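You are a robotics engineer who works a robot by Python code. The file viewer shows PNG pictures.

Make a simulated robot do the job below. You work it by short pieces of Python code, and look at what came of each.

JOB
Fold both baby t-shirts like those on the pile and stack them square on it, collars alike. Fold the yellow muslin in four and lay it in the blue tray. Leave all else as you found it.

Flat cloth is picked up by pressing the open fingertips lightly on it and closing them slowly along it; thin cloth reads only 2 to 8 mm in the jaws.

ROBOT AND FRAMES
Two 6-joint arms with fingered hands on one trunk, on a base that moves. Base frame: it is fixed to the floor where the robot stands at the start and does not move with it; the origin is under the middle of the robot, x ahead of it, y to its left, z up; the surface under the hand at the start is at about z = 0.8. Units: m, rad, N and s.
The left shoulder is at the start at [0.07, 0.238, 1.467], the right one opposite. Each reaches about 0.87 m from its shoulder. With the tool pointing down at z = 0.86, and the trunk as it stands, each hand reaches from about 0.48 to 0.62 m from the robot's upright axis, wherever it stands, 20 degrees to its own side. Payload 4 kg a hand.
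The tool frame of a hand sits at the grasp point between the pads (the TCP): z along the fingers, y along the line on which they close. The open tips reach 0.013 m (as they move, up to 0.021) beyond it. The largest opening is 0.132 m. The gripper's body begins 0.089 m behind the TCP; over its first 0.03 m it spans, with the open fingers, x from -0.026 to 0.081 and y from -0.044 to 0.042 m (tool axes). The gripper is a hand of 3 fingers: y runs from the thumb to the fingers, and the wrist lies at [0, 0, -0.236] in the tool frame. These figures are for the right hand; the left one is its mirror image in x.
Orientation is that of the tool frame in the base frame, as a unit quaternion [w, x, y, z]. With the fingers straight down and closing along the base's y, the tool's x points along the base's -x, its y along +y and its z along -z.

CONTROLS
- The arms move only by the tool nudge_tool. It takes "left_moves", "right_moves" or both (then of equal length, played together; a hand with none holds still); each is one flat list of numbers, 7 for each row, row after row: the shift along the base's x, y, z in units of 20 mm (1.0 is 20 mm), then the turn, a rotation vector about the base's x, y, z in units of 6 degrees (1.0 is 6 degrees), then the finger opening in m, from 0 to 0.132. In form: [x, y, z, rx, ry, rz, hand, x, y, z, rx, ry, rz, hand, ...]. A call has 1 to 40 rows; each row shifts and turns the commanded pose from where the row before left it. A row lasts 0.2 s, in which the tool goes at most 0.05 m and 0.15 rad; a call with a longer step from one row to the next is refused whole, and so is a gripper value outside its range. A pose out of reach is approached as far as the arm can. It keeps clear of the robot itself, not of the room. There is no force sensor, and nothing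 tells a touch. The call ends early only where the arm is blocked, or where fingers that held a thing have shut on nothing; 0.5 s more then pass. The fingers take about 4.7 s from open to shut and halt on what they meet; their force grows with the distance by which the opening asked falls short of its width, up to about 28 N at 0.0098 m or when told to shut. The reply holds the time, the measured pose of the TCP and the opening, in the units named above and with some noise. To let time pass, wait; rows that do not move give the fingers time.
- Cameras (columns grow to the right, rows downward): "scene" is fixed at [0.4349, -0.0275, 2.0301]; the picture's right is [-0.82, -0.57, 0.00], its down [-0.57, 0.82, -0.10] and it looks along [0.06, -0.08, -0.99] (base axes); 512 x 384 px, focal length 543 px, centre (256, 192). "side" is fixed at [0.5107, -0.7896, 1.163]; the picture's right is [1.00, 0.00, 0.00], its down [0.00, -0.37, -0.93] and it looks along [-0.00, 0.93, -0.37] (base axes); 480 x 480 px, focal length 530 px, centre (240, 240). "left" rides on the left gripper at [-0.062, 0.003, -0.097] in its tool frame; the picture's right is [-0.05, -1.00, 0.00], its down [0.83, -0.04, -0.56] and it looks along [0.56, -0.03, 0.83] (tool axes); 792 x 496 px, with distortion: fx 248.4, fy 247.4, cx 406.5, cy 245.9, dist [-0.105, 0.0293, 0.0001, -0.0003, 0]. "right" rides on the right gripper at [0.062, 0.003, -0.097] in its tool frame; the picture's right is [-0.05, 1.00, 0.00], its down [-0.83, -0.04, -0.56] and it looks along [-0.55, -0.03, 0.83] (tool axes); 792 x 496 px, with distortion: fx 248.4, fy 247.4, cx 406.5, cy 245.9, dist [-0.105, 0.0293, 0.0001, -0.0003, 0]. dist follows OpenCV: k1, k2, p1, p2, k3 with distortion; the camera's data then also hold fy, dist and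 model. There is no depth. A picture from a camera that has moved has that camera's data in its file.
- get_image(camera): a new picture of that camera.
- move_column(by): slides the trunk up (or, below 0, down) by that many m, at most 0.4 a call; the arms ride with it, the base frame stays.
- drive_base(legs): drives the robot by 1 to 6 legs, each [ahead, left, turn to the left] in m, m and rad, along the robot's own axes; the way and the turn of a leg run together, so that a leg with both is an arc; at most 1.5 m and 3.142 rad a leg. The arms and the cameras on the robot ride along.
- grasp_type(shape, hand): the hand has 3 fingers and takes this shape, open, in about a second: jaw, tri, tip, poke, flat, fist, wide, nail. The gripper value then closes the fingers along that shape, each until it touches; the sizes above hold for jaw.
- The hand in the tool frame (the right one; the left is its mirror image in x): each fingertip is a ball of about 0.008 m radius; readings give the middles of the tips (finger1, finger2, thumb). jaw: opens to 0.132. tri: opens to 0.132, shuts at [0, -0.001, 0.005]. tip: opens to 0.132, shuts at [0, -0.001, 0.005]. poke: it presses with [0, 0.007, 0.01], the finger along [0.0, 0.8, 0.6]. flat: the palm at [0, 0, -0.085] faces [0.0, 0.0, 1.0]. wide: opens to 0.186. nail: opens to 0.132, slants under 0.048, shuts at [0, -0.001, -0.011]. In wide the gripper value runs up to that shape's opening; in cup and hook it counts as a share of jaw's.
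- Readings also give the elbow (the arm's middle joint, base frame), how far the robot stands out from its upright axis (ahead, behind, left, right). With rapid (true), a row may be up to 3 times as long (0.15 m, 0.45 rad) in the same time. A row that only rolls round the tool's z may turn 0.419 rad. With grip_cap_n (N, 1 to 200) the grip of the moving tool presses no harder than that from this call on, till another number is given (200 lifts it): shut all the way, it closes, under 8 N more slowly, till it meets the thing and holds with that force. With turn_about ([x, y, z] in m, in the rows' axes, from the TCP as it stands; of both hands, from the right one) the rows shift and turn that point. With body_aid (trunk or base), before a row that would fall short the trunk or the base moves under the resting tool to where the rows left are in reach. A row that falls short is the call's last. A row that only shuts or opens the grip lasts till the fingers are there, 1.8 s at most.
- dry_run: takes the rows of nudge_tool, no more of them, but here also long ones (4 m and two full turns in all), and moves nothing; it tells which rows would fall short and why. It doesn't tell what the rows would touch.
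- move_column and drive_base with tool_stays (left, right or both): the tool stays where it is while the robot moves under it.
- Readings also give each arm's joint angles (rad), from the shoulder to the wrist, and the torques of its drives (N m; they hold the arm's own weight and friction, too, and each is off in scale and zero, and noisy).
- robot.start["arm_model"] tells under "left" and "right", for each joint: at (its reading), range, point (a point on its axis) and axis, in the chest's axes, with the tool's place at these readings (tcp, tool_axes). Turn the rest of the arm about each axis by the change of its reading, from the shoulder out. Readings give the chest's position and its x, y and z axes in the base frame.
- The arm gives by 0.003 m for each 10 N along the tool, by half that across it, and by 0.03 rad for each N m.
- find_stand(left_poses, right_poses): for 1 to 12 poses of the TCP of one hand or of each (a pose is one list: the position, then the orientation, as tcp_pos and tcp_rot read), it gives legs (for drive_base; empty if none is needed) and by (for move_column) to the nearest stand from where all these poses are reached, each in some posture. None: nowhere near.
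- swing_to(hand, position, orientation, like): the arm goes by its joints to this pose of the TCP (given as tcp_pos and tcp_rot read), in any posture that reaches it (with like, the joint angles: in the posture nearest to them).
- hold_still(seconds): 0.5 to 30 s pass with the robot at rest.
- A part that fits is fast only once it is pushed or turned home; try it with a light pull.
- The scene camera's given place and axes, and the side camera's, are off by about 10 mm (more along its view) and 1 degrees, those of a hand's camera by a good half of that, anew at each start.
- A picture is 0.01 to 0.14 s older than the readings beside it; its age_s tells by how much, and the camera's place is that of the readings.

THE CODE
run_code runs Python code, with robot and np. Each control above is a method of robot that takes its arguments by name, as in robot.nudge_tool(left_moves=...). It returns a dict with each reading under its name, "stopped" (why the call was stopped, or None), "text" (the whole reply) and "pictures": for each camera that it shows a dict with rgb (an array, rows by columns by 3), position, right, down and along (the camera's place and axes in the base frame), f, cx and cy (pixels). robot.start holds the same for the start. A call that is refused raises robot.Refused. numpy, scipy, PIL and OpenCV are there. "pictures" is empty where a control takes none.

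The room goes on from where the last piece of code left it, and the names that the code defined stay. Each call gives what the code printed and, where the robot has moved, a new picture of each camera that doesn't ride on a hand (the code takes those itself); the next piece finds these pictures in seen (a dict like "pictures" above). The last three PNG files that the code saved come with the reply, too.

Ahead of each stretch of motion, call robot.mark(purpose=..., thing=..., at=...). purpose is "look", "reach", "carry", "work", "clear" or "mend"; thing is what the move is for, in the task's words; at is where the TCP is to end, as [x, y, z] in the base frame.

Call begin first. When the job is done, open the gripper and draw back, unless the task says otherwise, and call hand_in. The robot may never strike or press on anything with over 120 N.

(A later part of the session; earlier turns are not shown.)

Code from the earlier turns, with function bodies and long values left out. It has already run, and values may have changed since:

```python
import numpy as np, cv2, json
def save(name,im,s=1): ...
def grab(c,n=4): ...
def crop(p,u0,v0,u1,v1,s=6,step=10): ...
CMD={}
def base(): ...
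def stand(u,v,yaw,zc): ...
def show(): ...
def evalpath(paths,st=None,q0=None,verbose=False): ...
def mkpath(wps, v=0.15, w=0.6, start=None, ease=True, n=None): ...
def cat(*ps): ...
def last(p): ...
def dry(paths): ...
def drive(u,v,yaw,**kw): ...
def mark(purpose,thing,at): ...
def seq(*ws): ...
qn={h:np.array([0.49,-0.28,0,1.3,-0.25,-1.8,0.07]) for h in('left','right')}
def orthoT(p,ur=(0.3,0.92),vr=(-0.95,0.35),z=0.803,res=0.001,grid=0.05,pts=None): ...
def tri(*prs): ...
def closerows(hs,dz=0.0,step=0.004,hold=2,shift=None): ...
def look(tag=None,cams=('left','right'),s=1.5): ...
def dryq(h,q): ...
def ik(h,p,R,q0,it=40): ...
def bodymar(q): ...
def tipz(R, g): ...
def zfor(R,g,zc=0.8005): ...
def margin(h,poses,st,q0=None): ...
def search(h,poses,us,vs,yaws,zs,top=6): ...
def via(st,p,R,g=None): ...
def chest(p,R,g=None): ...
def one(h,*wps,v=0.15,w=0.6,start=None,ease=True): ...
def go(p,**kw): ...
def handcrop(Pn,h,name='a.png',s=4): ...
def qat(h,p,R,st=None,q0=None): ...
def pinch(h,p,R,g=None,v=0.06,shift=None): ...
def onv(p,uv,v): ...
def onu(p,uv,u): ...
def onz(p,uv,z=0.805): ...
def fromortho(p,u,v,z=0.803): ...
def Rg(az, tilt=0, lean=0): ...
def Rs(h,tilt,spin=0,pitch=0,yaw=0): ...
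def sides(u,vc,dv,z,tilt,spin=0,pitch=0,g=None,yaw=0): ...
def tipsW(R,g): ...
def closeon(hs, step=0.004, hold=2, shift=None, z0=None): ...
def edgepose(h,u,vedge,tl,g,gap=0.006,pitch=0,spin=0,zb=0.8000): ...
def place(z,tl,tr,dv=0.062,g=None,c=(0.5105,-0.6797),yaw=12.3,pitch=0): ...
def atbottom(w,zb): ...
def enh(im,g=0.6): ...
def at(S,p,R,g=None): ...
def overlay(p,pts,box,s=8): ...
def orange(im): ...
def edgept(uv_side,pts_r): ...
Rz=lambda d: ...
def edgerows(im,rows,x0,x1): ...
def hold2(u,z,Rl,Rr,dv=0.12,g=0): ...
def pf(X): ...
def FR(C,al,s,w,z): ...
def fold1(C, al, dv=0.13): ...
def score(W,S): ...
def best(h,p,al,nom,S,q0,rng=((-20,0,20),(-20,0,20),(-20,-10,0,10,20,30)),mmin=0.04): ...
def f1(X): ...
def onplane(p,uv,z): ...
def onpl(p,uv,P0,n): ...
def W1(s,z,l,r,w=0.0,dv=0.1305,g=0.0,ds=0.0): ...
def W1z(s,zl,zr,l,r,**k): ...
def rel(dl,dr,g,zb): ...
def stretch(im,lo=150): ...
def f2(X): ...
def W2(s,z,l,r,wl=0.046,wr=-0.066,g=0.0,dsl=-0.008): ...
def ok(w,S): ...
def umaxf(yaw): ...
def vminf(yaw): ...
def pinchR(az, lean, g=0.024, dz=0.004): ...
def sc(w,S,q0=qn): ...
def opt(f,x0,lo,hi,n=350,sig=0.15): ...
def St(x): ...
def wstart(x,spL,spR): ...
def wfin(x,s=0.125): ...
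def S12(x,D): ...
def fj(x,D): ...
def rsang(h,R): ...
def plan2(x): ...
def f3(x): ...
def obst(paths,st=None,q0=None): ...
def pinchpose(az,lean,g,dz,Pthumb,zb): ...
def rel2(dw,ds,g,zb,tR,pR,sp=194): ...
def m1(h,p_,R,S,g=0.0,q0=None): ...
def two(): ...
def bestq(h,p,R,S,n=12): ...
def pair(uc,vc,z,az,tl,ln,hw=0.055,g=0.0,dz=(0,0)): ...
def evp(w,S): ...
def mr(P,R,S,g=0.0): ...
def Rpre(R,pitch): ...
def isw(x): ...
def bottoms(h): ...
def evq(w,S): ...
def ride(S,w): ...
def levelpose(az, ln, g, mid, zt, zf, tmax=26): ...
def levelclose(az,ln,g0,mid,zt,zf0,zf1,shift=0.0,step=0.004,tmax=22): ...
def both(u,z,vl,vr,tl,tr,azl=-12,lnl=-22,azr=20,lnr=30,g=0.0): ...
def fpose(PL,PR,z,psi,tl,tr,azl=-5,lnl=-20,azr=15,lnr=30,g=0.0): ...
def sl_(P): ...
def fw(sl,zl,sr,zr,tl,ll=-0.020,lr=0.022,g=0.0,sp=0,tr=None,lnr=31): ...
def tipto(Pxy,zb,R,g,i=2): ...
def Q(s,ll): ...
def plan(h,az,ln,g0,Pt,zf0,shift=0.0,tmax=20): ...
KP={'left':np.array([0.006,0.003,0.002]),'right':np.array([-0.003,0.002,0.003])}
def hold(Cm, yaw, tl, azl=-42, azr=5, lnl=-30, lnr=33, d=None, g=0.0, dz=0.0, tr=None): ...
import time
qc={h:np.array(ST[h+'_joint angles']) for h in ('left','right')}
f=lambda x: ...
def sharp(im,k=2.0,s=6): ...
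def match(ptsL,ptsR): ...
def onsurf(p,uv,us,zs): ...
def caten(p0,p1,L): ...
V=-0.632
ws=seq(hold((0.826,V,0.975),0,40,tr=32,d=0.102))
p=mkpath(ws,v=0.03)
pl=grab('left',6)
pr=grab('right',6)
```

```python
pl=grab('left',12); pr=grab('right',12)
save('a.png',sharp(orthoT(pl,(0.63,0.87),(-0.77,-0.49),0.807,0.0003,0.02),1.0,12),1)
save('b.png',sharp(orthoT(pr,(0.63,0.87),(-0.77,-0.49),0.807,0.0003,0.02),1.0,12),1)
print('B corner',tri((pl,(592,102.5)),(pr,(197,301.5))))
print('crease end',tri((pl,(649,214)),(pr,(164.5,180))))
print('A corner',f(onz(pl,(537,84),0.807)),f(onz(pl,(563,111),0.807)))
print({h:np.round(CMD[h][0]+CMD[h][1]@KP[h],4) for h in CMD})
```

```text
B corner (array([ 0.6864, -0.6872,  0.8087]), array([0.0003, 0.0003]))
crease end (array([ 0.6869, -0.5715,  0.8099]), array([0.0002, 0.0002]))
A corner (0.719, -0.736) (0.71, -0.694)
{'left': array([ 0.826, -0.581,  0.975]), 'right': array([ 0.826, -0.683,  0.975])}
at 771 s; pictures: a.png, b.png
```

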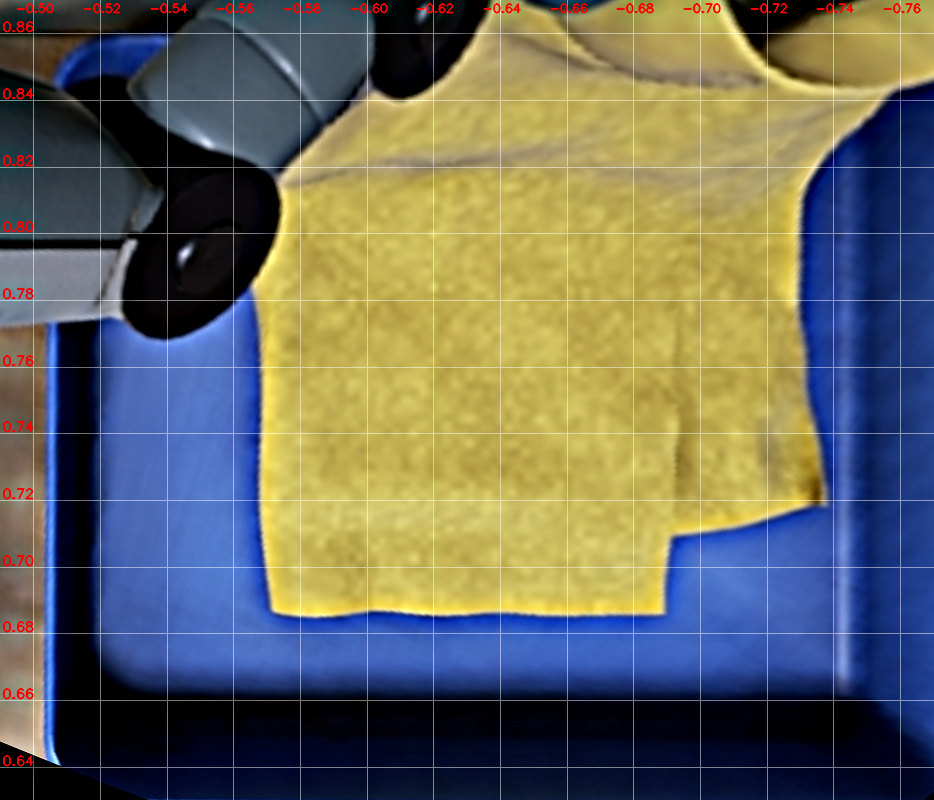

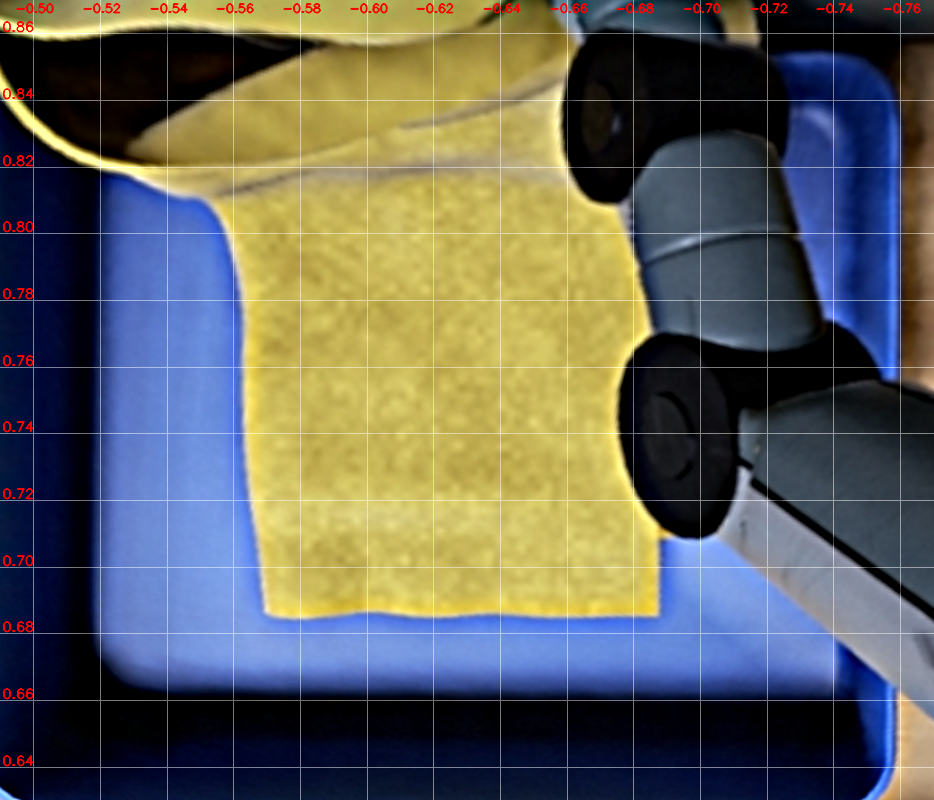

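```python
from scipy.optimize import minimize
import scipy.sparse as sp
def mkcloth(n=13,Ls=0.287,alt=True):
    h=Ls/(n-1); I=lambda i,j:i*n+j; T=[]
    for i in range(n-1):
        for j in range(n-1):
            a,b,c,d=I(i,j),I(i,j+1),I(i+1,j+1),I(i+1,j)
            T+= [(a,b,c),(a,c,d)] if (not alt or (i+j)%2==0) else [(a,b,d),(b,c,d)]
    M=np.array([[(j-(n-1)/2)*h,i*h] for i in range(n) for j in range(n)]); E={}
    m=np.zeros(n*n)
    for t in T:
        m[list(t)]+=h*h/6
        for k in range(3): E.setdefault(tuple(sorted((t[k],t[(k+1)%3]))),[]).append(t[(k+2)%3])
    Ed=np.array(list(E)); l0=np.linalg.norm(M[Ed[:,0]]-M[Ed[:,1]],axis=1)
    H=np.array([[a,b,o[0],o[1]] for (a,b),o in E.items() if len(o)==2]); wH=np.linalg.norm(M[H[:,0]]-M[H[:,1]],axis=1)**2/(h*h)
    return dict(n=n,h=h,M=M,m=m,Ed=Ed,l0=l0,H=H,wH=wH)
def cenergy(x,C,B,pins,ks,nrm):
    X=x.reshape(-1,3); G=np.zeros_like(X); e=(C['m']*X[:,2]).sum(); G[:,2]+=C['m']
    d=X[C['Ed'][:,0]]-X[C['Ed'][:,1]]; l=np.linalg.norm(d,axis=1); s=l-C['l0']; e+=0.5*ks*(s*s).sum(); g=(ks*s/l)[:,None]*d
    np.add.at(G,C['Ed'][:,0],g); np.add.at(G,C['Ed'][:,1],-g)
    a,b,c,d_=[X[C['H'][:,k]] for k in range(4)]; Ev=b-a; el=np.linalg.norm(Ev,axis=1); N1=np.cross(Ev,c-a); N2=np.cross(d_-a,Ev)
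    n1=(N1*N1).sum(1); n2=(N2*N2).sum(1); th=np.arctan2((np.cross(N1,N2)*Ev).sum(1)/el,(N1*N2).sum(1)); k=B*C['wH']; e+=0.5*(k*th*th).sum()
    gc=-(el/n1)[:,None]*N1; gd=-(el/n2)[:,None]*N2; t1=((c-a)*Ev).sum(1)/el**2; t2=((d_-a)*Ev).sum(1)/el**2
    ga=-(1-t1)[:,None]*gc-(1-t2)[:,None]*gd; gb=-t1[:,None]*gc-t2[:,None]*gd; w=(k*th)[:,None]
    for kk,gg in enumerate((ga,gb,gc,gd)): np.add.at(G,C['H'][:,kk],w*gg)
    for i,p_ in pins: dd=X[i]-p_; e+=0.5*ks*dd@dd; G[i]+=ks*dd
    n=C['n']; Xg=X.reshape(n,n,3); Gg=G.reshape(n,n,3); c0_=(n-1)//2
    for j in range(1,c0_+1):
        sep=(Xg[:,c0_+j]-Xg[:,c0_-j])@nrm-0.002; v=np.minimum(sep,0); e+=0.5*ks*0.1*(v*v).sum(); Gg[:,c0_+j]+=0.1*ks*v[:,None]*nrm; Gg[:,c0_-j]-=0.1*ks*v[:,None]*nrm
    return e,G.ravel()
Cc=mkcloth()
def cinit(C):
    y=C['M'][:,0]; s=C['M'][:,1]
    return np.c_[np.sign(y)*np.minimum(np.abs(y),0.02)*0.35+0.1*y*s,-np.abs(y)*0.97+0.02,-s]
def csolve(X,C,Lg,pins,ks=8.0):
    sc=1e5
    def fn(x):
        e,g=cenergy(x*0.01,C,Lg**3,pins,ks,np.array([1.,0,0])); return e*sc,g*sc*0.01
    r=minimize(fn,X.ravel()*100,jac=True,method='L-BFGS-B',options=dict(maxiter=4000,maxfun=6000,ftol=1e-13,gtol=1e-6,maxcor=30))
    return r.x.reshape(-1,3)*0.01
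X0=cinit(Cc)+np.random.RandomState(0).randn(169,3)*3e-4
e0,g0=cenergy(X0.ravel(),Cc,0.02**3,[],0.0,np.array([1.,0,0])); dx=np.random.RandomState(1).randn(507)*1e-7
print('grad check',(cenergy(X0.ravel()+dx,Cc,0.02**3,[],0.0,np.array([1.,0,0]))[0]-e0),g0@dx)
def cpins(dv,dzz,Apin=(1,11),Bpin=(0,0),du=0):
    I=lambda i,j:i*13+j
    return [(I(0,7),np.array([0.001,0,0])),(I(0,5),np.array([-0.001,0,0])),(I(*Apin),np.array([du+0.001,-dv,-dzz])),(I(*Bpin),np.array([du-0.001,-dv,-dzz]))]
def crep(X):
    Xg=X.reshape(13,13,3); return 'A %s B %s crease %s'%tuple(np.round(100*Xg[12,j],1).tolist() for j in (12,0,6))
t0=time.time()
for Lg in (0.012,0.02,0.03):
    for Bpin in ((0,0),(0,1)):
        X=csolve(X0,Cc,Lg,cpins(0.098,0,Bpin=Bpin)); X2=csolve(X,Cc,Lg,cpins(0.068,0.002,Bpin=Bpin))
        print(Lg,Bpin,'| taut',crep(X),'| slack',crep(X2),round(time.time()-t0))
```

```text
grad check 2.0881248119497542e-10 2.085436235891582e-10
0.012 (0, 0) | taut A [3.0, -15.5, -26.6] B [1.1, -10.8, -29.6] crease [1.8, -3.4, -29.1] | slack A [3.7, -12.4, -26.8] B [2.8, -7.7, -29.7] crease [2.2, -1.1, -29.3] 1
0.012 (0, 1) | taut A [2.7, -15.6, -26.6] B [0.2, -11.7, -29.6] crease [1.5, -3.2, -29.1] | slack A [2.5, -12.5, -26.9] B [1.0, -9.4, -29.8] crease [1.1, -0.7, -29.3] 3
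0.02 (0, 0) | taut A [-0.3, -17.0, -26.4] B [-0.6, -10.8, -29.6] crease [2.8, -3.3, -29.0] | slack A [1.3, -15.1, -26.4] B [0.7, -8.3, -29.8] crease [2.6, -1.2, -29.1] 4
0.02 (0, 1) | taut A [-0.8, -16.8, -26.4] B [-1.0, -11.7, -29.5] crease [2.2, -3.2, -29.0] | slack A [-3.3, -13.1, -26.7] B [-3.5, -10.6, -29.5] crease [2.3, -0.6, -29.1] 5
0.03 (0, 0) | taut A [-0.4, -16.6, -26.4] B [-2.7, -11.0, -29.4] crease [3.1, -3.3, -28.8] | slack A [-1.2, -13.7, -26.7] B [-2.2, -9.2, -29.6] crease [2.8, -0.8, -28.9] 6
0.03 (0, 1) | taut A [-0.3, -16.4, -26.5] B [-3.2, -11.9, -29.4] crease [2.6, -3.2, -28.8] | slack A [-1.6, -13.5, -26.7] B [-2.9, -9.8, -29.6] crease [2.5, -0.9, -28.9] 7
at 771 s; pictures: none, as the robot has not moved
```

```python
def csum(X):
    Xg=X.reshape(13,13,3); A_,B_=Xg[12,12],Xg[12,0]; b=Xg[12]
    return 'm %.1f sig %.1f splay %.1f | corner y %.1f z %.1f | apex j %d y %.1f z %.1f u %.1f| depth %.1f'%(100*(B_[1]-A_[1]),100*(A_[2]-B_[2]),100*(A_[0]-B_[0]),50*(A_[1]+B_[1]),50*(A_[2]+B_[2]),b[:,1].argmax(),100*b[:,1].max(),100*b[b[:,1].argmax(),2],100*b[b[:,1].argmax(),0],100*np.ptp(b[:,0]))
RES={}
for Lg in (0.012,0.018,0.026):
    for Bpin in ((0,0),(0,1)):
        X=csolve(X0,Cc,Lg,cpins(0.098,0,Bpin=Bpin)); print(Lg,Bpin)
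        for dv,dzz in ((0.097,0.015),(0.093,0.03),(0.087,0.045),(0.078,0.06),(0.065,0.072),(0.05,0.08)):
            X=csolve(X,Cc,Lg,cpins(dv,dzz,Bpin=Bpin)); RES[Lg,Bpin,dzz]=X.copy(); print('   ',dv,dzz,csum(X))
```

```text
0.012 (0, 0)
    0.097 0.015 m 6.2 sig 2.6 splay 1.0 | corner y -11.2 z -29.6 | apex j 5 y 1.9 z -29.8 u 1.0| depth 3.3
    0.093 0.03 m 6.5 sig 1.9 splay 0.7 | corner y -8.2 z -30.9 | apex j 5 y 4.7 z -29.7 u 1.4| depth 3.9
    0.087 0.045 m 6.0 sig 1.1 splay 0.8 | corner y -4.9 z -31.8 | apex j 4 y 6.6 z -29.6 u -0.1| depth 5.5
    0.078 0.06 m 3.6 sig 0.3 splay 0.6 | corner y -1.8 z -32.3 | apex j 4 y 6.3 z -29.7 u 2.4| depth 9.1
    0.065 0.072 m 0.7 sig 0.1 splay 0.2 | corner y -0.3 z -32.4 | apex j 4 y 5.0 z -29.7 u 4.1| depth 10.8
    0.05 0.08 m -0.9 sig 0.1 splay 0.2 | corner y 0.4 z -32.3 | apex j 4 y 4.2 z -29.7 u 4.6| depth 11.1
0.012 (0, 1)
    0.097 0.015 m 5.6 sig 2.5 splay 1.4 | corner y -11.5 z -29.6 | apex j 5 y 1.7 z -29.7 u 0.2| depth 3.5
    0.093 0.03 m 6.1 sig 1.9 splay 0.5 | corner y -8.3 z -30.9 | apex j 5 y 4.6 z -29.6 u 0.4| depth 4.0
    0.087 0.045 m 6.4 sig 1.2 splay 1.0 | corner y -4.8 z -31.9 | apex j 4 y 6.7 z -29.6 u -0.4| depth 5.6
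    0.078 0.06 m 3.4 sig 0.3 splay 0.6 | corner y -2.2 z -32.3 | apex j 4 y 6.7 z -29.6 u 1.6| depth 7.8
    0.065 0.072 m 2.5 sig 0.1 splay 1.5 | corner y -2.2 z -32.4 | apex j 4 y 6.9 z -29.7 u 0.4| depth 7.1
    0.05 0.08 m 2.3 sig 0.1 splay 1.5 | corner y -2.1 z -32.4 | apex j 4 y 6.7 z -29.7 u 0.5| depth 7.4
0.018 (0, 0)
    0.097 0.015 m 6.4 sig 2.5 splay 0.8 | corner y -11.1 z -29.6 | apex j 5 y 1.5 z -29.7 u 1.3| depth 4.8
    0.093 0.03 m 6.3 sig 1.8 splay 1.4 | corner y -8.1 z -30.9 | apex j 5 y 4.4 z -29.6 u 1.3| depth 5.3
    0.087 0.045 m 5.7 sig 1.1 splay 1.8 | corner y -4.9 z -31.8 | apex j 5 y 7.0 z -29.3 u 1.1| depth 6.3
    0.078 0.06 m 3.4 sig 0.3 splay 1.5 | corner y -2.6 z -32.3 | apex j 5 y 8.2 z -29.1 u 2.1| depth 7.6
    0.065 0.072 m 2.1 sig 0.2 splay 0.9 | corner y -1.4 z -32.4 | apex j 5 y 7.1 z -29.1 u 4.4| depth 10.0
    0.05 0.08 m 1.4 sig 0.1 splay 1.0 | corner y -0.9 z -32.4 | apex j 4 y 6.4 z -29.6 u 2.7| depth 10.8
0.018 (0, 1)
    0.097 0.015 m 5.5 sig 2.5 splay 0.7 | corner y -11.4 z -29.6 | apex j 5 y 1.3 z -29.7 u 0.2| depth 5.0
    0.093 0.03 m 5.7 sig 1.8 splay 1.4 | corner y -8.2 z -30.9 | apex j 5 y 4.3 z -29.6 u 0.1| depth 5.6
    0.087 0.045 m 5.8 sig 1.1 splay 2.4 | corner y -4.7 z -31.9 | apex j 5 y 7.2 z -29.3 u 0.3| depth 6.6
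    0.078 0.06 m 4.5 sig 0.5 splay 1.0 | corner y -2.2 z -32.3 | apex j 4 y 7.8 z -29.4 u 1.1| depth 8.7
    0.065 0.072 m 2.4 sig 0.2 splay 0.8 | corner y -1.3 z -32.4 | apex j 4 y 7.0 z -29.5 u 2.3| depth 10.2
    0.05 0.08 m 1.8 sig 0.2 splay 0.8 | corner y -0.8 z -32.4 | apex j 4 y 6.4 z -29.6 u 3.1| depth 10.9
0.026 (0, 0)
    0.097 0.015 m 6.2 sig 2.4 splay 2.5 | corner y -11.0 z -29.5 | apex j 5 y 1.0 z -29.6 u 1.2| depth 6.7
    0.093 0.03 m 6.4 sig 1.7 splay 3.9 | corner y -8.0 z -30.8 | apex j 5 y 4.0 z -29.6 u 1.3| depth 7.3
    0.087 0.045 m 6.1 sig 0.9 splay 4.9 | corner y -4.7 z -31.7 | apex j 5 y 6.8 z -29.2 u 1.5| depth 8.2
    0.078 0.06 m 5.0 sig 0.2 splay 5.2 | corner y -2.1 z -32.2 | apex j 5 y 8.6 z -28.9 u 2.2| depth 9.9
    0.065 0.072 m 4.4 sig -0.0 splay 4.5 | corner y -1.1 z -32.4 | apex j 5 y 8.3 z -28.8 u 3.5| depth 11.0
    0.05 0.08 m 4.2 sig -0.1 splay 3.8 | corner y -0.6 z -32.4 | apex j 4 y 7.8 z -29.3 u 2.0| depth 11.6
0.026 (0, 1)
    0.097 0.015 m 5.0 sig 2.4 splay 2.7 | corner y -11.3 z -29.5 | apex j 5 y 0.8 z -29.5 u 0.3| depth 6.8
    0.093 0.03 m 5.2 sig 1.7 splay 3.9 | corner y -8.1 z -30.8 | apex j 5 y 3.9 z -29.6 u 0.2| depth 7.5
    0.087 0.045 m 5.6 sig 1.0 splay 5.3 | corner y -4.7 z -31.7 | apex j 5 y 6.9 z -29.2 u 0.6| depth 8.2
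    0.078 0.06 m 5.8 sig 0.3 splay 5.5 | corner y -1.7 z -32.2 | apex j 5 y 8.7 z -28.8 u 2.3| depth 10.3
    0.065 0.072 m 4.8 sig 0.0 splay 4.4 | corner y -0.9 z -32.4 | apex j 5 y 8.4 z -28.8 u 3.7| depth 11.1
    0.05 0.08 m 4.8 sig -0.0 splay 3.6 | corner y -0.4 z -32.4 | apex j 4 y 8.0 z -29.3 u 2.3| depth 11.7
at 771 s; pictures: none, as the robot has not moved
```

```python
from PIL import Image, ImageDraw
def cdraw(Xs,fn):
    W=260; im=Image.new('RGB',(W*len(Xs),2*380),'white'); d=ImageDraw.Draw(im)
    for k,X in enumerate(Xs):
        Xg=X.reshape(13,13,3)
        for r,fn_ in enumerate((lambda P:(k*W+110-P[1]*1000,25-P[2]*1000),lambda P:(k*W+130+P[0]*1000,405-P[2]*1000))):
            for i in range(13):
                for j in range(13):
                    col='red' if j>6 else 'blue' if j<6 else 'black'
                    if i<12: d.line([fn_(Xg[i,j]),fn_(Xg[i+1,j])],fill=col,width=3 if j in(0,12) else 1)
                    if j<12: d.line([fn_(Xg[i,j]),fn_(Xg[i,j+1])],fill='red' if j>=6 else 'blue',width=3 if i in(0,12) else 1)
    im.save(fn)
Xs=[]
for Lg in (0.012,0.018,0.026):
    X=csolve(RES[Lg,(0,0),0.08],Cc,Lg,cpins(0,0)[:2]); X=csolve(X,Cc,Lg,cpins(0,0)[:2]); Xg=X.reshape(13,13,3); Xs.append(X)
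    print(Lg,'top corners A',np.round(100*Xg[0,12],1),'B',np.round(100*Xg[0,0],1),'| (1,1) A',np.round(100*Xg[1,11],1),'B',np.round(100*Xg[1,1],1),csum(X))
Xs.append(RES[0.018,(0,0),0.072])
cdraw(Xs,'a.png')
```

```text
0.012 top corners A [ -0.8   3.1 -10.3] B [ -2.8   2.2 -10.3] | (1,1) A [ 2.2  1.9 -9.2] B [ 0.3  2.9 -9.2] m 2.5 sig 0.2 splay 0.7 | corner y -2.4 z -32.4 | apex j 7 y 4.8 z -29.5 u -3.9| depth 9.2
0.018 top corners A [-3.4 -7.4 -8.3] B [-3.6  7.4 -8.4] | (1,1) A [-0.5 -5.7 -8.4] B [-0.7  5.6 -8.5] m -2.4 sig -0.0 splay 0.3 | corner y -0.1 z -32.4 | apex j 9 y 4.7 z -30.3 u -2.0| depth 10.1
0.026 top corners A [  0.1 -11.1  -5.4] B [ -0.1 -11.1  -5.4] | (1,1) A [ 0.1 -8.  -6.8] B [-0.1 -8.  -6.8] m 0.0 sig 0.0 splay 6.0 | corner y -2.1 z -32.4 | apex j 6 y 9.1 z -28.7 u 0.0| depth 8.8
at 771 s; pictures: a.png
```

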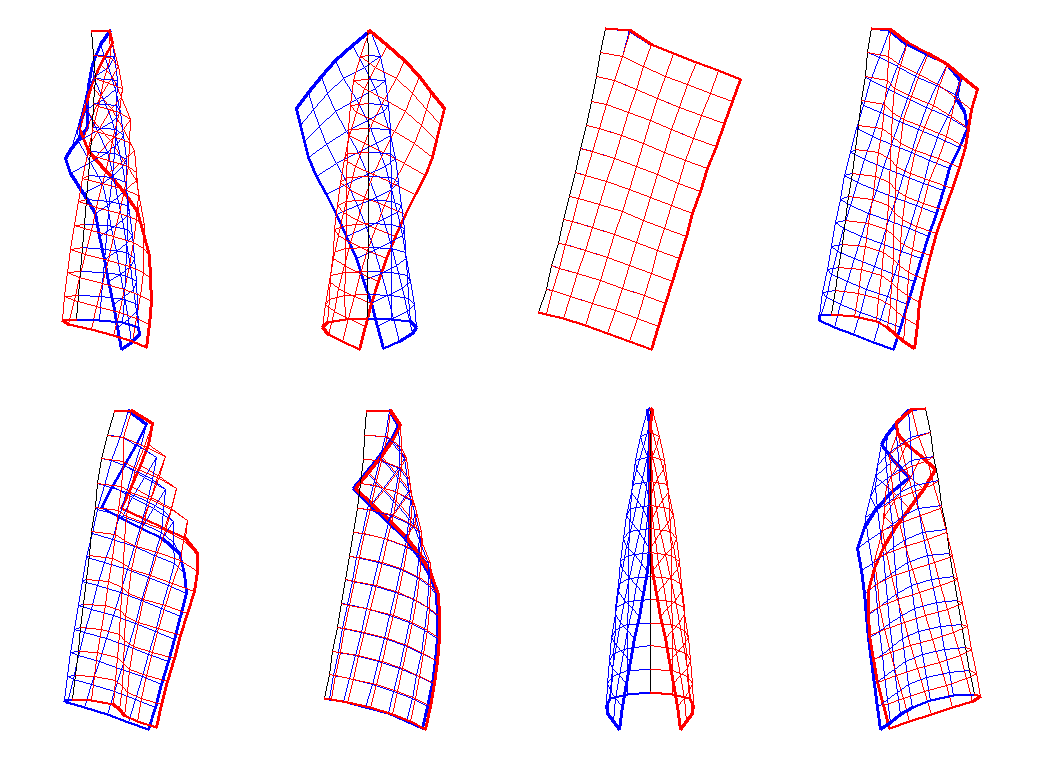

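```python
def mh(h,w,S,seed=None):
    c,A=S; q,e,m=ik(h,A.T@(np.array(w[0])-c),A.T@w[1],(qn[h] if seed is None else seed),it=100); return float(min(m,q[3]-0.35)-10*e),q
def hp(h,P,az,t,ln,g=0.0):
    R=Rg(az,t,ln); return (np.array(P,float)-R@KP[h],R,g)
def dirv(a): return np.array([np.cos(np.radians(a)),np.sin(np.radians(a))])
print(qn)
t0=time.time(); out=[]
for zc in (1.24,1.32):
  S=stand(0,-0.2,0,zc)
  for th in (-15,-30,-45):
    a=dirv(th); r_=dirv(th-90)
    for x0,y0 in ((0.54,0.06),(0.54,0.12),(0.58,0.06),(0.58,0.12),(0.62,0.1)):
        P0=np.array([x0,-0.2+y0]); O=P0-0.02*r_-0.008*a
        bl=max((mh('left',hp('left',[*P0,0.815],th+az,t,ln),S)[0],az,t,ln) for az in(-42,-15) for t in (10,25) for ln in (-20,-32))
        far=O+0.265*a+0.168*r_
        bf=max((mh('right',plan('right',th+90+da,ln,0.038,far+0.008*r_,0.803)[0],S)[0],da,ln) for da in (-20,0) for ln in (0,-15,-30))
        nr=O-0.008*a+0.128*r_
        bn=max((mh('right',plan('right',th+da,ln,0.05,nr,0.803)[0],S)[0],da,ln) for da in (0,15) for ln in (20,32))
        Pl=P0+0.27*a
        bt=max((mh('left',hp('left',[*Pl,1.08],th+az,t,ln),S)[0],az,t,ln) for az in(-42,-15) for t in (25,40) for ln in (-30,))
        out.append((round(min(bl[0],bf[0],bn[0],bt[0]),2),zc,th,x0,y0,[round(b[0],2) for b in (bl,bf,bn,bt)],bl[1:],bf[1:],bn[1:],bt[1:]))
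for o in sorted(out,reverse=True)[:16]: print(o)
print(time.time()-t0)
```

```text
{'left': array([ 0.49, -0.28,  0.  ,  1.3 , -0.25, -1.8 ,  0.07]), 'right': array([ 0.49, -0.28,  0.  ,  1.3 , -0.25, -1.8 ,  0.07])}
(-0.13, 1.24, -15, 0.54, 0.06, [0.16, 0.13, -0.08, -0.13], (-42, 25, -32), (0, -30), (15, 32), (-15, 40, -30))
(-0.24, 1.24, -15, 0.54, 0.12, [0.23, 0.04, -0.24, -0.17], (-15, 25, -32), (0, -30), (15, 32), (-15, 40, -30))
(-0.34, 1.32, -15, 0.54, 0.12, [0.29, -0.34, -0.18, -0.12], (-42, 25, -32), (-20, -30), (15, 32), (-15, 40, -30))
(-0.42, 1.32, -15, 0.54, 0.06, [0.17, -0.12, -0.05, -0.42], (-42, 25, -32), (0, -30), (15, 32), (-15, 40, -30))
(-0.55, 1.32, -30, 0.54, 0.12, [0.25, 0.01, -0.55, -0.53], (-15, 25, -32), (-20, -30), (15, 32), (-15, 40, -30))
(-0.57, 1.24, -30, 0.54, 0.06, [0.12, 0.17, -0.27, -0.57], (-15, 25, -32), (0, -15), (15, 32), (-15, 40, -30))
(-0.7, 1.24, -15, 0.58, 0.12, [0.25, -0.37, -0.14, -0.7], (-15, 25, -32), (-20, -30), (15, 32), (-15, 40, -30))
(-0.71, 1.32, -30, 0.54, 0.06, [0.16, 0.19, -0.21, -0.71], (-42, 25, -32), (0, -15), (15, 32), (-15, 40, -30))
(-0.79, 1.32, -15, 0.58, 0.12, [0.28, -0.65, -0.1, -0.79], (-15, 10, -32), (-20, -30), (15, 32), (-15, 40, -30))
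(-0.81, 1.24, -15, 0.58, 0.06, [0.21, -0.13, -0.01, -0.81], (-42, 25, -32), (0, -30), (15, 32), (-15, 40, -30))
(-0.83, 1.32, -45, 0.54, 0.06, [0.19, 0.27, -0.61, -0.83], (-15, 25, -32), (-20, 0), (15, 32), (-15, 40, -30))
(-0.88, 1.32, -15, 0.58, 0.06, [0.18, -0.43, 0.02, -0.88], (-15, 10, -32), (-20, -30), (15, 32), (-15, 40, -30))
(-0.88, 1.24, -30, 0.58, 0.12, [0.27, 0.03, -0.66, -0.88], (-15, 25, -32), (0, -30), (15, 32), (-15, 40, -30))
(-0.97, 1.32, -30, 0.58, 0.12, [0.31, -0.01, -0.26, -0.97], (-15, 25, -32), (0, -30), (15, 32), (-15, 40, -30))
(-1.03, 1.24, -30, 0.58, 0.06, [0.18, 0.13, -0.17, -1.03], (-15, 10, -32), (0, -30), (15, 32), (-15, 40, -30))
(-1.06, 1.32, -15, 0.62, 0.1, [0.26, -0.67, 0.03, -1.06], (-15, 25, -32), (0, -30), (15, 32), (-15, 25, -30))
20.923022031784058
at 771 s; pictures: none, as the robot has not moved
```

```python
def ev2(w,S):
    r,q=evalpath({h:[w[h]] for h in w},S,qc)
    return round(float(min(r['marL'],q['left'][3]-0.35)),2),round(float(min(r['marR'],q['right'][3]-0.35)),2),float(r['err']),float(r['arms']),float(r['wall']),float(r['table'])
t0=time.time()
for zc in (1.24,1.30):
  S=stand(0.03,-0.47,20,zc)
  for th in (8,):
    a=dirv(th); r_=dirv(th-90); P0=S[0][:2]+0.55*dirv(20)+0.06*dirv(110); Cm1=P0+0.051*r_
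    print(zc,th,np.round(P0,3))
    for azl in (-42,-25):
      for tl,tr in ((10,0),(18,8),(25,-8)):
        print('  end',azl,tl,tr,ev2(hold((*Cm1,0.816),th,tl,azl=azl,tr=tr),S))
      for s_,z in ((0.25,1.09),(0.27,1.09),(0.13,0.95)):
        for tl,tr in ((40,30),(52,35)) if z>1 else ((25,15),(35,22)):
          print('  s',s_,azl,tl,tr,ev2(hold((*(Cm1+s_*a),z),th,tl,azl=azl,tr=tr),S))
print(time.time()-t0)
```

```text
1.24 8 [ 0.53  -0.224]
  end -42 10 0 (0.09, -0.03, 0.0002, 0.056, 0.181, 0.06)
  end -42 18 8 (0.14, -0.1, 0.0002, 0.056, 0.181, 0.058)
  end -42 25 -8 (0.15, 0.03, 0.0001, 0.056, 0.181, 0.054)
  s 0.25 -42 40 30 (-0.18, 0.22, 0.0655, 0.076, 0.066, 0.254)
  s 0.25 -42 52 35 (-0.18, 0.19, 0.0364, 0.066, 0.067, 0.234)
  s 0.27 -42 40 30 (-0.18, 0.24, 0.0819, 0.083, 0.047, 0.276)
  s 0.27 -42 52 35 (-0.18, 0.22, 0.0529, 0.072, 0.047, 0.253)
  s 0.13 -42 25 15 (-0.08, 0.13, 0.0044, 0.058, 0.174, 0.153)
  s 0.13 -42 35 22 (0.25, 0.07, 0.0002, 0.058, 0.179, 0.135)
  end -25 10 0 (0.11, -0.03, 0.0002, 0.054, 0.181, 0.06)
  end -25 18 8 (0.1, -0.1, 0.0002, 0.055, 0.181, 0.058)
  end -25 25 -8 (0.09, 0.03, 0.0001, 0.054, 0.181, 0.054)
  s 0.25 -25 40 30 (-0.32, 0.22, 0.023, 0.064, 0.066, 0.254)
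  s 0.25 -25 52 35 (0.23, 0.19, 0.0, 0.058, 0.067, 0.234)
  s 0.27 -25 40 30 (-0.18, 0.24, 0.0424, 0.068, 0.047, 0.276)
  s 0.27 -25 52 35 (-0.16, 0.22, 0.0012, 0.058, 0.047, 0.253)
  s 0.13 -25 25 15 (0.2, 0.13, 0.0, 0.055, 0.174, 0.153)
  s 0.13 -25 35 22 (0.2, 0.07, 0.0001, 0.056, 0.179, 0.135)
1.3 8 [ 0.53  -0.224]
  end -42 10 0 (0.16, -0.01, 0.0, 0.056, 0.181, 0.06)
  end -42 18 8 (0.16, -0.08, 0.0001, 0.056, 0.181, 0.058)
  end -42 25 -8 (0.16, 0.05, 0.0, 0.056, 0.181, 0.054)
  s 0.25 -42 40 30 (-0.18, 0.21, 0.0672, 0.077, 0.066, 0.285)
  s 0.25 -42 52 35 (-0.18, 0.18, 0.0405, 0.067, 0.067, 0.266)
  s 0.27 -42 40 30 (-0.18, 0.24, 0.0836, 0.084, 0.047, 0.307)
  s 0.27 -42 52 35 (-0.18, 0.21, 0.0569, 0.073, 0.047, 0.285)
  s 0.13 -42 25 15 (-0.32, 0.12, 0.02, 0.063, 0.175, 0.191)
  s 0.13 -42 35 22 (0.17, 0.05, 0.0001, 0.058, 0.179, 0.181)
  end -25 10 0 (0.13, -0.01, 0.0, 0.054, 0.181, 0.06)
  end -25 18 8 (0.11, -0.08, 0.0, 0.055, 0.181, 0.058)
  end -25 25 -8 (0.1, 0.05, 0.0, 0.054, 0.181, 0.054)
  s 0.25 -25 40 30 (-0.3, 0.21, 0.0255, 0.064, 0.066, 0.285)
  s 0.25 -25 52 35 (0.23, 0.18, 0.0, 0.058, 0.067, 0.266)
  s 0.27 -25 40 30 (-0.18, 0.24, 0.0444, 0.069, 0.047, 0.307)
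  s 0.27 -25 52 35 (-0.05, 0.21, 0.0071, 0.06, 0.047, 0.285)
  s 0.13 -25 25 15 (0.21, 0.12, 0.0001, 0.055, 0.175, 0.188)
  s 0.13 -25 35 22 (0.19, 0.05, 0.0001, 0.056, 0.179, 0.181)
0.45458030700683594
at 771 s; pictures: none, as the robot has not moved
```

```python
ws=seq(hold((0.812,-0.630,1.06),0,42,azl=-36,tr=32),hold((0.785,-0.626,1.152),0,46,azl=-28,tr=34))
p=mkpath(ws,v=0.10)
print(evalpath(p)[0],obst(p))
S1=stand(0.03,-0.47,20,1.319)
mark('mend','yellow muslin',(0.68,-0.27,1.15))
r=go(p)
r=drive(0.03,-0.47,20); print(r['stopped']); show()
time.sleep(2.5)
ps=grab('side',3); pc=grab('scene',3)
save('a.png',ps['rgb'],1.6); save('b.png',crop(pc,200,0,440,180,4,20),1)
print({h:np.round(CMD[h][0]+CMD[h][1]@KP[h],4) for h in CMD})
```

```text
{'err': np.float64(0.0002), 'marL': np.float64(0.09), 'marR': np.float64(0.2), 'dq': np.float64(0.13), 'arms': np.float64(0.058), 'wall': np.float64(0.021), 'table': np.float64(0.21)} {'pile': 0.132, 'tray': 0.122}
rows 11 {'err': np.float64(0.0002), 'marL': np.float64(0.09), 'marR': np.float64(0.2), 'dq': np.float64(0.13), 'arms': np.float64(0.058), 'wall': np.float64(0.021), 'table': np.float64(0.21)}
None
t 776.4 chest [ 0.034 -0.468  1.319] yaw 19.3 travel [-0.765, 0.175] out [0.71, 0.26, 0.3, 0.3]
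left [ 0.6645 -0.2346  1.1543] err [0. 0. 0.] rot err 0.000 w 0.0 tips [[-0.012, -0.0056, 0.0005], [0.0121, 0.0093, 0.0049], [-0.0002, -0.0019, 0.0014]] 
   q [0.752, -0.202, 0.0, 1.543, 0.504, -1.614, 0.028] tau [15.63, -3.02, -0.16, 3.94, 0.63, 0.5, 0.01]
right [ 0.6983 -0.3266  1.1553] err [0. 0. 0.] rot err 0.000 w 0.0029 tips [[0.0117, 0.0069, 0.0034], [-0.0118, 0.0076, 0.0039], [-0.0003, -0.0041, 0.0012]] 
   q [0.773, -0.105, 0.0, 1.616, 0.419, -1.728, 0.354] tau [16.73, -1.19, -0.43, 5.17, 0.34, 0.65, 0.02]
{'left': array([ 0.6689, -0.2297,  1.152 ]), 'right': array([ 0.7021, -0.3269,  1.1525])}
at 780 s; pictures: scene, side, a.png, b.png
```

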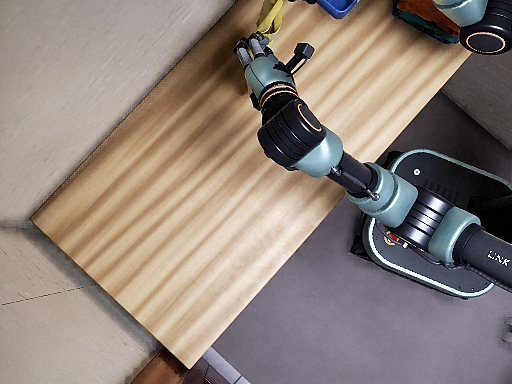

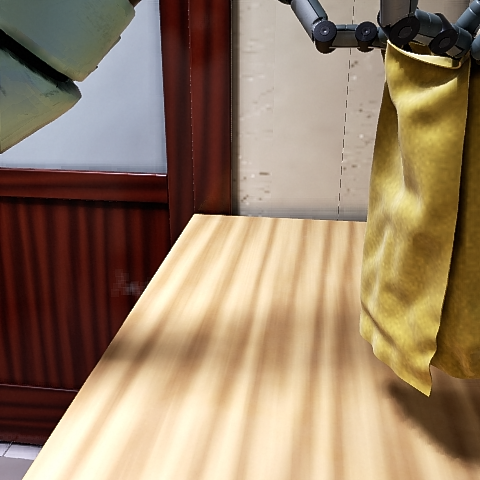

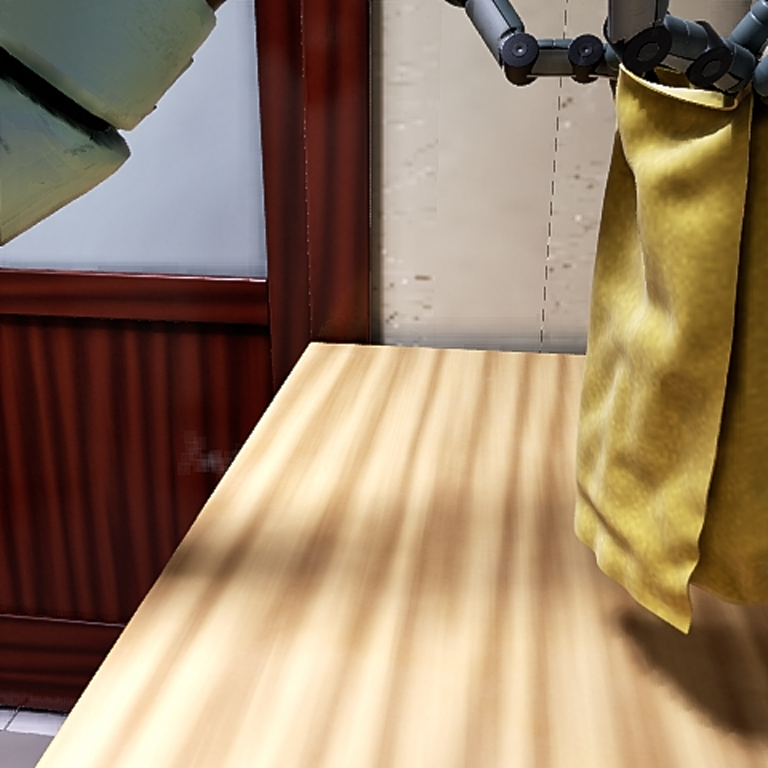

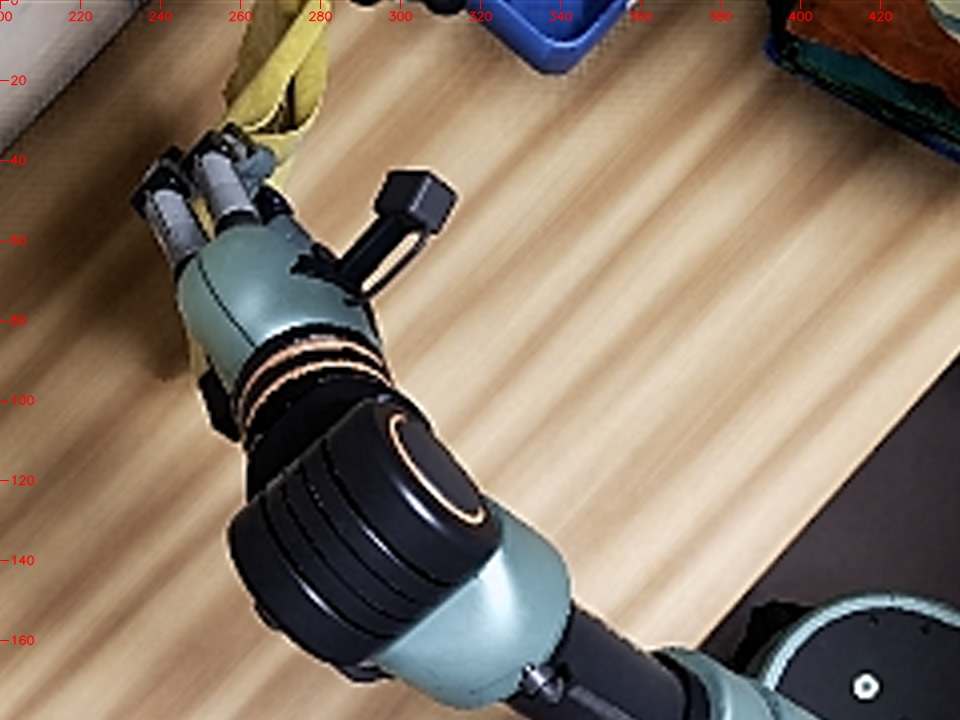

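```python
print('B corner',onv(ps,(431,396),-0.33),onv(ps,(431,396),-0.345),'crease end',onv(ps,(361,330),-0.215))
for Lg in (0.018,0.024):
    for Ap,Bp in (((1,11),(1,1)),((1,11),(1,0)),((1,12),(1,0)),((0,11),(0,0)),((2,11),(2,0)),((2,11),(2,1))):
        dv=np.hypot((Ap[1]-7)*0.0239,0)-0.001
        X=csolve(X0,Cc,Lg,cpins(dv,0.0239*Ap[0],Apin=Ap,Bpin=Bp)); print(Lg,Ap,Bp,csum(X))
S=base(); th=8; a=dirv(th); r_=dirv(th-90); P0=S[0][:2]+0.55*dirv(19.3)+0.06*dirv(109.3); Cm1=P0+0.051*r_
def layp(s_,z,tl,tr,azl=-25): return hold((*(Cm1+s_*a),z),th,tl,azl=azl,tr=tr)
ws1=seq(layp(0.225,1.135,50,35,-22),layp(0.262,1.105,52,35,-18))
p1=mkpath(ws1,v=0.06)
print(evalpath(p1)[0]); print(dry(p1)); print(Cm1)
```

```text
B corner [ 0.7158 -0.33    0.868 ] [ 0.7113 -0.345   0.8793] crease end [ 0.6671 -0.215   0.8602]
0.018 (1, 11) (1, 1) m 0.0 sig 0.0 splay 0.3 | corner y -12.2 z -29.3 | apex j 6 y 0.7 z -29.6 u 0.0| depth 5.1
0.018 (1, 11) (1, 0) m 2.0 sig 0.3 splay 0.2 | corner y -11.5 z -29.4 | apex j 6 y 1.2 z -29.6 u 1.7| depth 4.7
0.018 (1, 12) (1, 0) m 0.0 sig 0.0 splay 0.4 | corner y -12.3 z -29.5 | apex j 6 y 0.6 z -29.7 u -0.0| depth 5.1
0.018 (0, 11) (0, 0) m 1.5 sig 0.1 splay 0.3 | corner y -11.3 z -29.6 | apex j 6 y 1.5 z -29.6 u 1.3| depth 4.8
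0.018 (2, 11) (2, 0) m 1.8 sig 0.1 splay 0.2 | corner y -11.6 z -29.4 | apex j 6 y 1.2 z -29.6 u 1.7| depth 4.5
0.018 (2, 11) (2, 1) m -0.0 sig 0.0 splay 0.4 | corner y -12.2 z -29.4 | apex j 6 y 0.8 z -29.6 u 0.0| depth 4.9
0.024 (1, 11) (1, 1) m 0.0 sig 0.0 splay 1.4 | corner y -12.0 z -29.3 | apex j 6 y 0.4 z -29.4 u 0.0| depth 6.3
0.024 (1, 11) (1, 0) m 2.1 sig 0.3 splay 1.0 | corner y -11.4 z -29.4 | apex j 6 y 1.0 z -29.5 u 1.6| depth 5.9
0.024 (1, 12) (1, 0) m -0.0 sig -0.0 splay 1.6 | corner y -12.2 z -29.4 | apex j 6 y 0.3 z -29.6 u 0.0| depth 6.3
0.024 (0, 11) (0, 0) m 1.5 sig 0.1 splay 1.2 | corner y -11.1 z -29.6 | apex j 6 y 1.2 z -29.5 u 1.2| depth 6.1
0.024 (2, 11) (2, 0) m 1.8 sig 0.1 splay 0.8 | corner y -11.4 z -29.4 | apex j 6 y 1.0 z -29.5 u 1.7| depth 5.8
0.024 (2, 11) (2, 1) m -0.0 sig -0.0 splay 1.2 | corner y -12.0 z -29.4 | apex j 6 y 0.5 z -29.5 u 0.0| depth 6.2
{'err': np.float64(0.0002), 'marL': np.float64(0.1), 'marR': np.float64(0.16), 'dq': np.float64(0.08), 'arms': np.float64(0.054), 'wall': np.float64(0.051), 'table': np.float64(0.255)}
every row is in reach
left fingertips at the last pose, as now bent (base frame): [[0.753, -0.3, 1.109], [0.773, -0.28, 1.104], [0.759, -0.29, 1.105]]
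right fingertips at the last pose, as now bent (base frame): [[0.771, -0.375, 1.115], [0.773, -0.395, 1.102], [0.761, -0.384, 1.105]]
[ 0.54045926 -0.28041366]
at 780 s; pictures: scene, side
```

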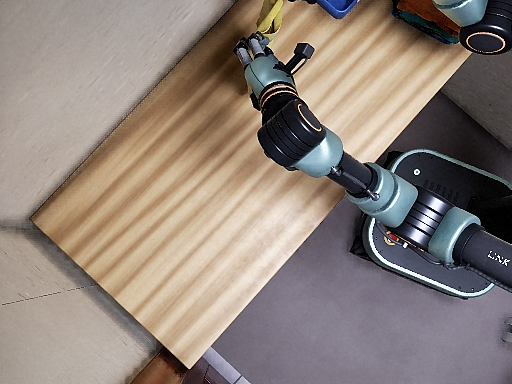

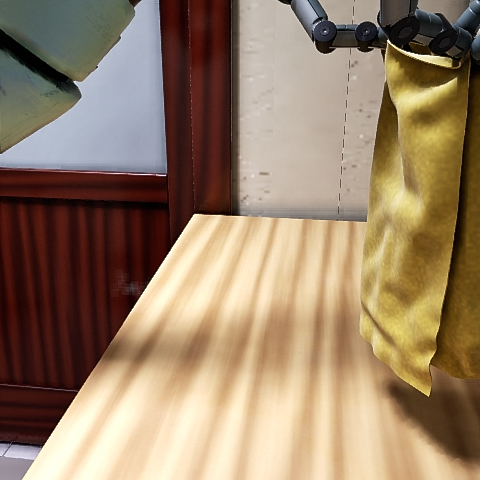

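```python
ws1=seq(layp(0.225,1.135,50,35,-22),layp(0.262,1.108,52,35,-18))
p1=mkpath(ws1,v=0.06)
ws2=seq(layp(0.254,1.091,51,34,-18),layp(0.226,1.074,48,31,-20),layp(0.188,1.047,44,27,-22),layp(0.135,0.985,36,20,-25))
p2=mkpath(ws2,v=0.06,start=last(p1))
p=cat(p1,p2); print(evalpath(p)[0])
mark('mend','yellow muslin',(*(Cm1+0.135*a),0.985))
r=go(p); show()
ps=grab('side',3); pc=grab('scene',6); pl=grab('left',4); pr=grab('right',4)
save('a.png',np.vstack([pl['rgb'],pr['rgb']]),1.3); save('b.png',orthoT(pc,(0.5,0.87),(-0.45,-0.05),0.805,0.0005,0.02),1); save('c.png',crop(ps,280,150,480,480,3,20),1)
```

```text
{'err': np.float64(0.0002), 'marL': np.float64(0.1), 'marR': np.float64(0.09), 'dq': np.float64(0.08), 'arms': np.float64(0.054), 'wall': np.float64(0.051), 'table': np.float64(0.212)}
rows 29 {'err': np.float64(0.0002), 'marL': np.float64(0.1), 'marR': np.float64(0.09), 'dq': np.float64(0.08), 'arms': np.float64(0.054), 'wall': np.float64(0.051), 'table': np.float64(0.212)}
t 786.0 chest [ 0.034 -0.469  1.319] yaw 19.3 travel [-0.765, 0.175] out [0.72, 0.26, 0.3, 0.3]
left [ 0.6616 -0.2146  0.9879] err [-0.4 -0.1  0. ] rot err 0.003 w 0.0 tips [[-0.012, -0.0056, 0.0005], [0.0121, 0.0093, 0.0049], [-0.0002, -0.0019, 0.0014]] 
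   q [0.745, -0.091, 0.0, 1.077, 0.66, -1.489, -0.353] tau [16.58, -1.75, -0.25, 4.27, 0.86, 0.12, 0.01]
right [ 0.6783 -0.3129  0.9892] err [ 0.1 -0.9  0.8] rot err 0.003 w 0.0029 tips [[0.0117, 0.0069, 0.0034], [-0.0118, 0.0076, 0.0039], [-0.0003, -0.0041, 0.0012]] 
   q [0.574, -0.155, 0.0, 1.433, 0.337, -1.529, 0.337] tau [15.53, -3.19, -0.49, 6.07, 0.45, 0.38, 0.1]
at 786 s; pictures: scene, side, a.png, b.png, c.png
```

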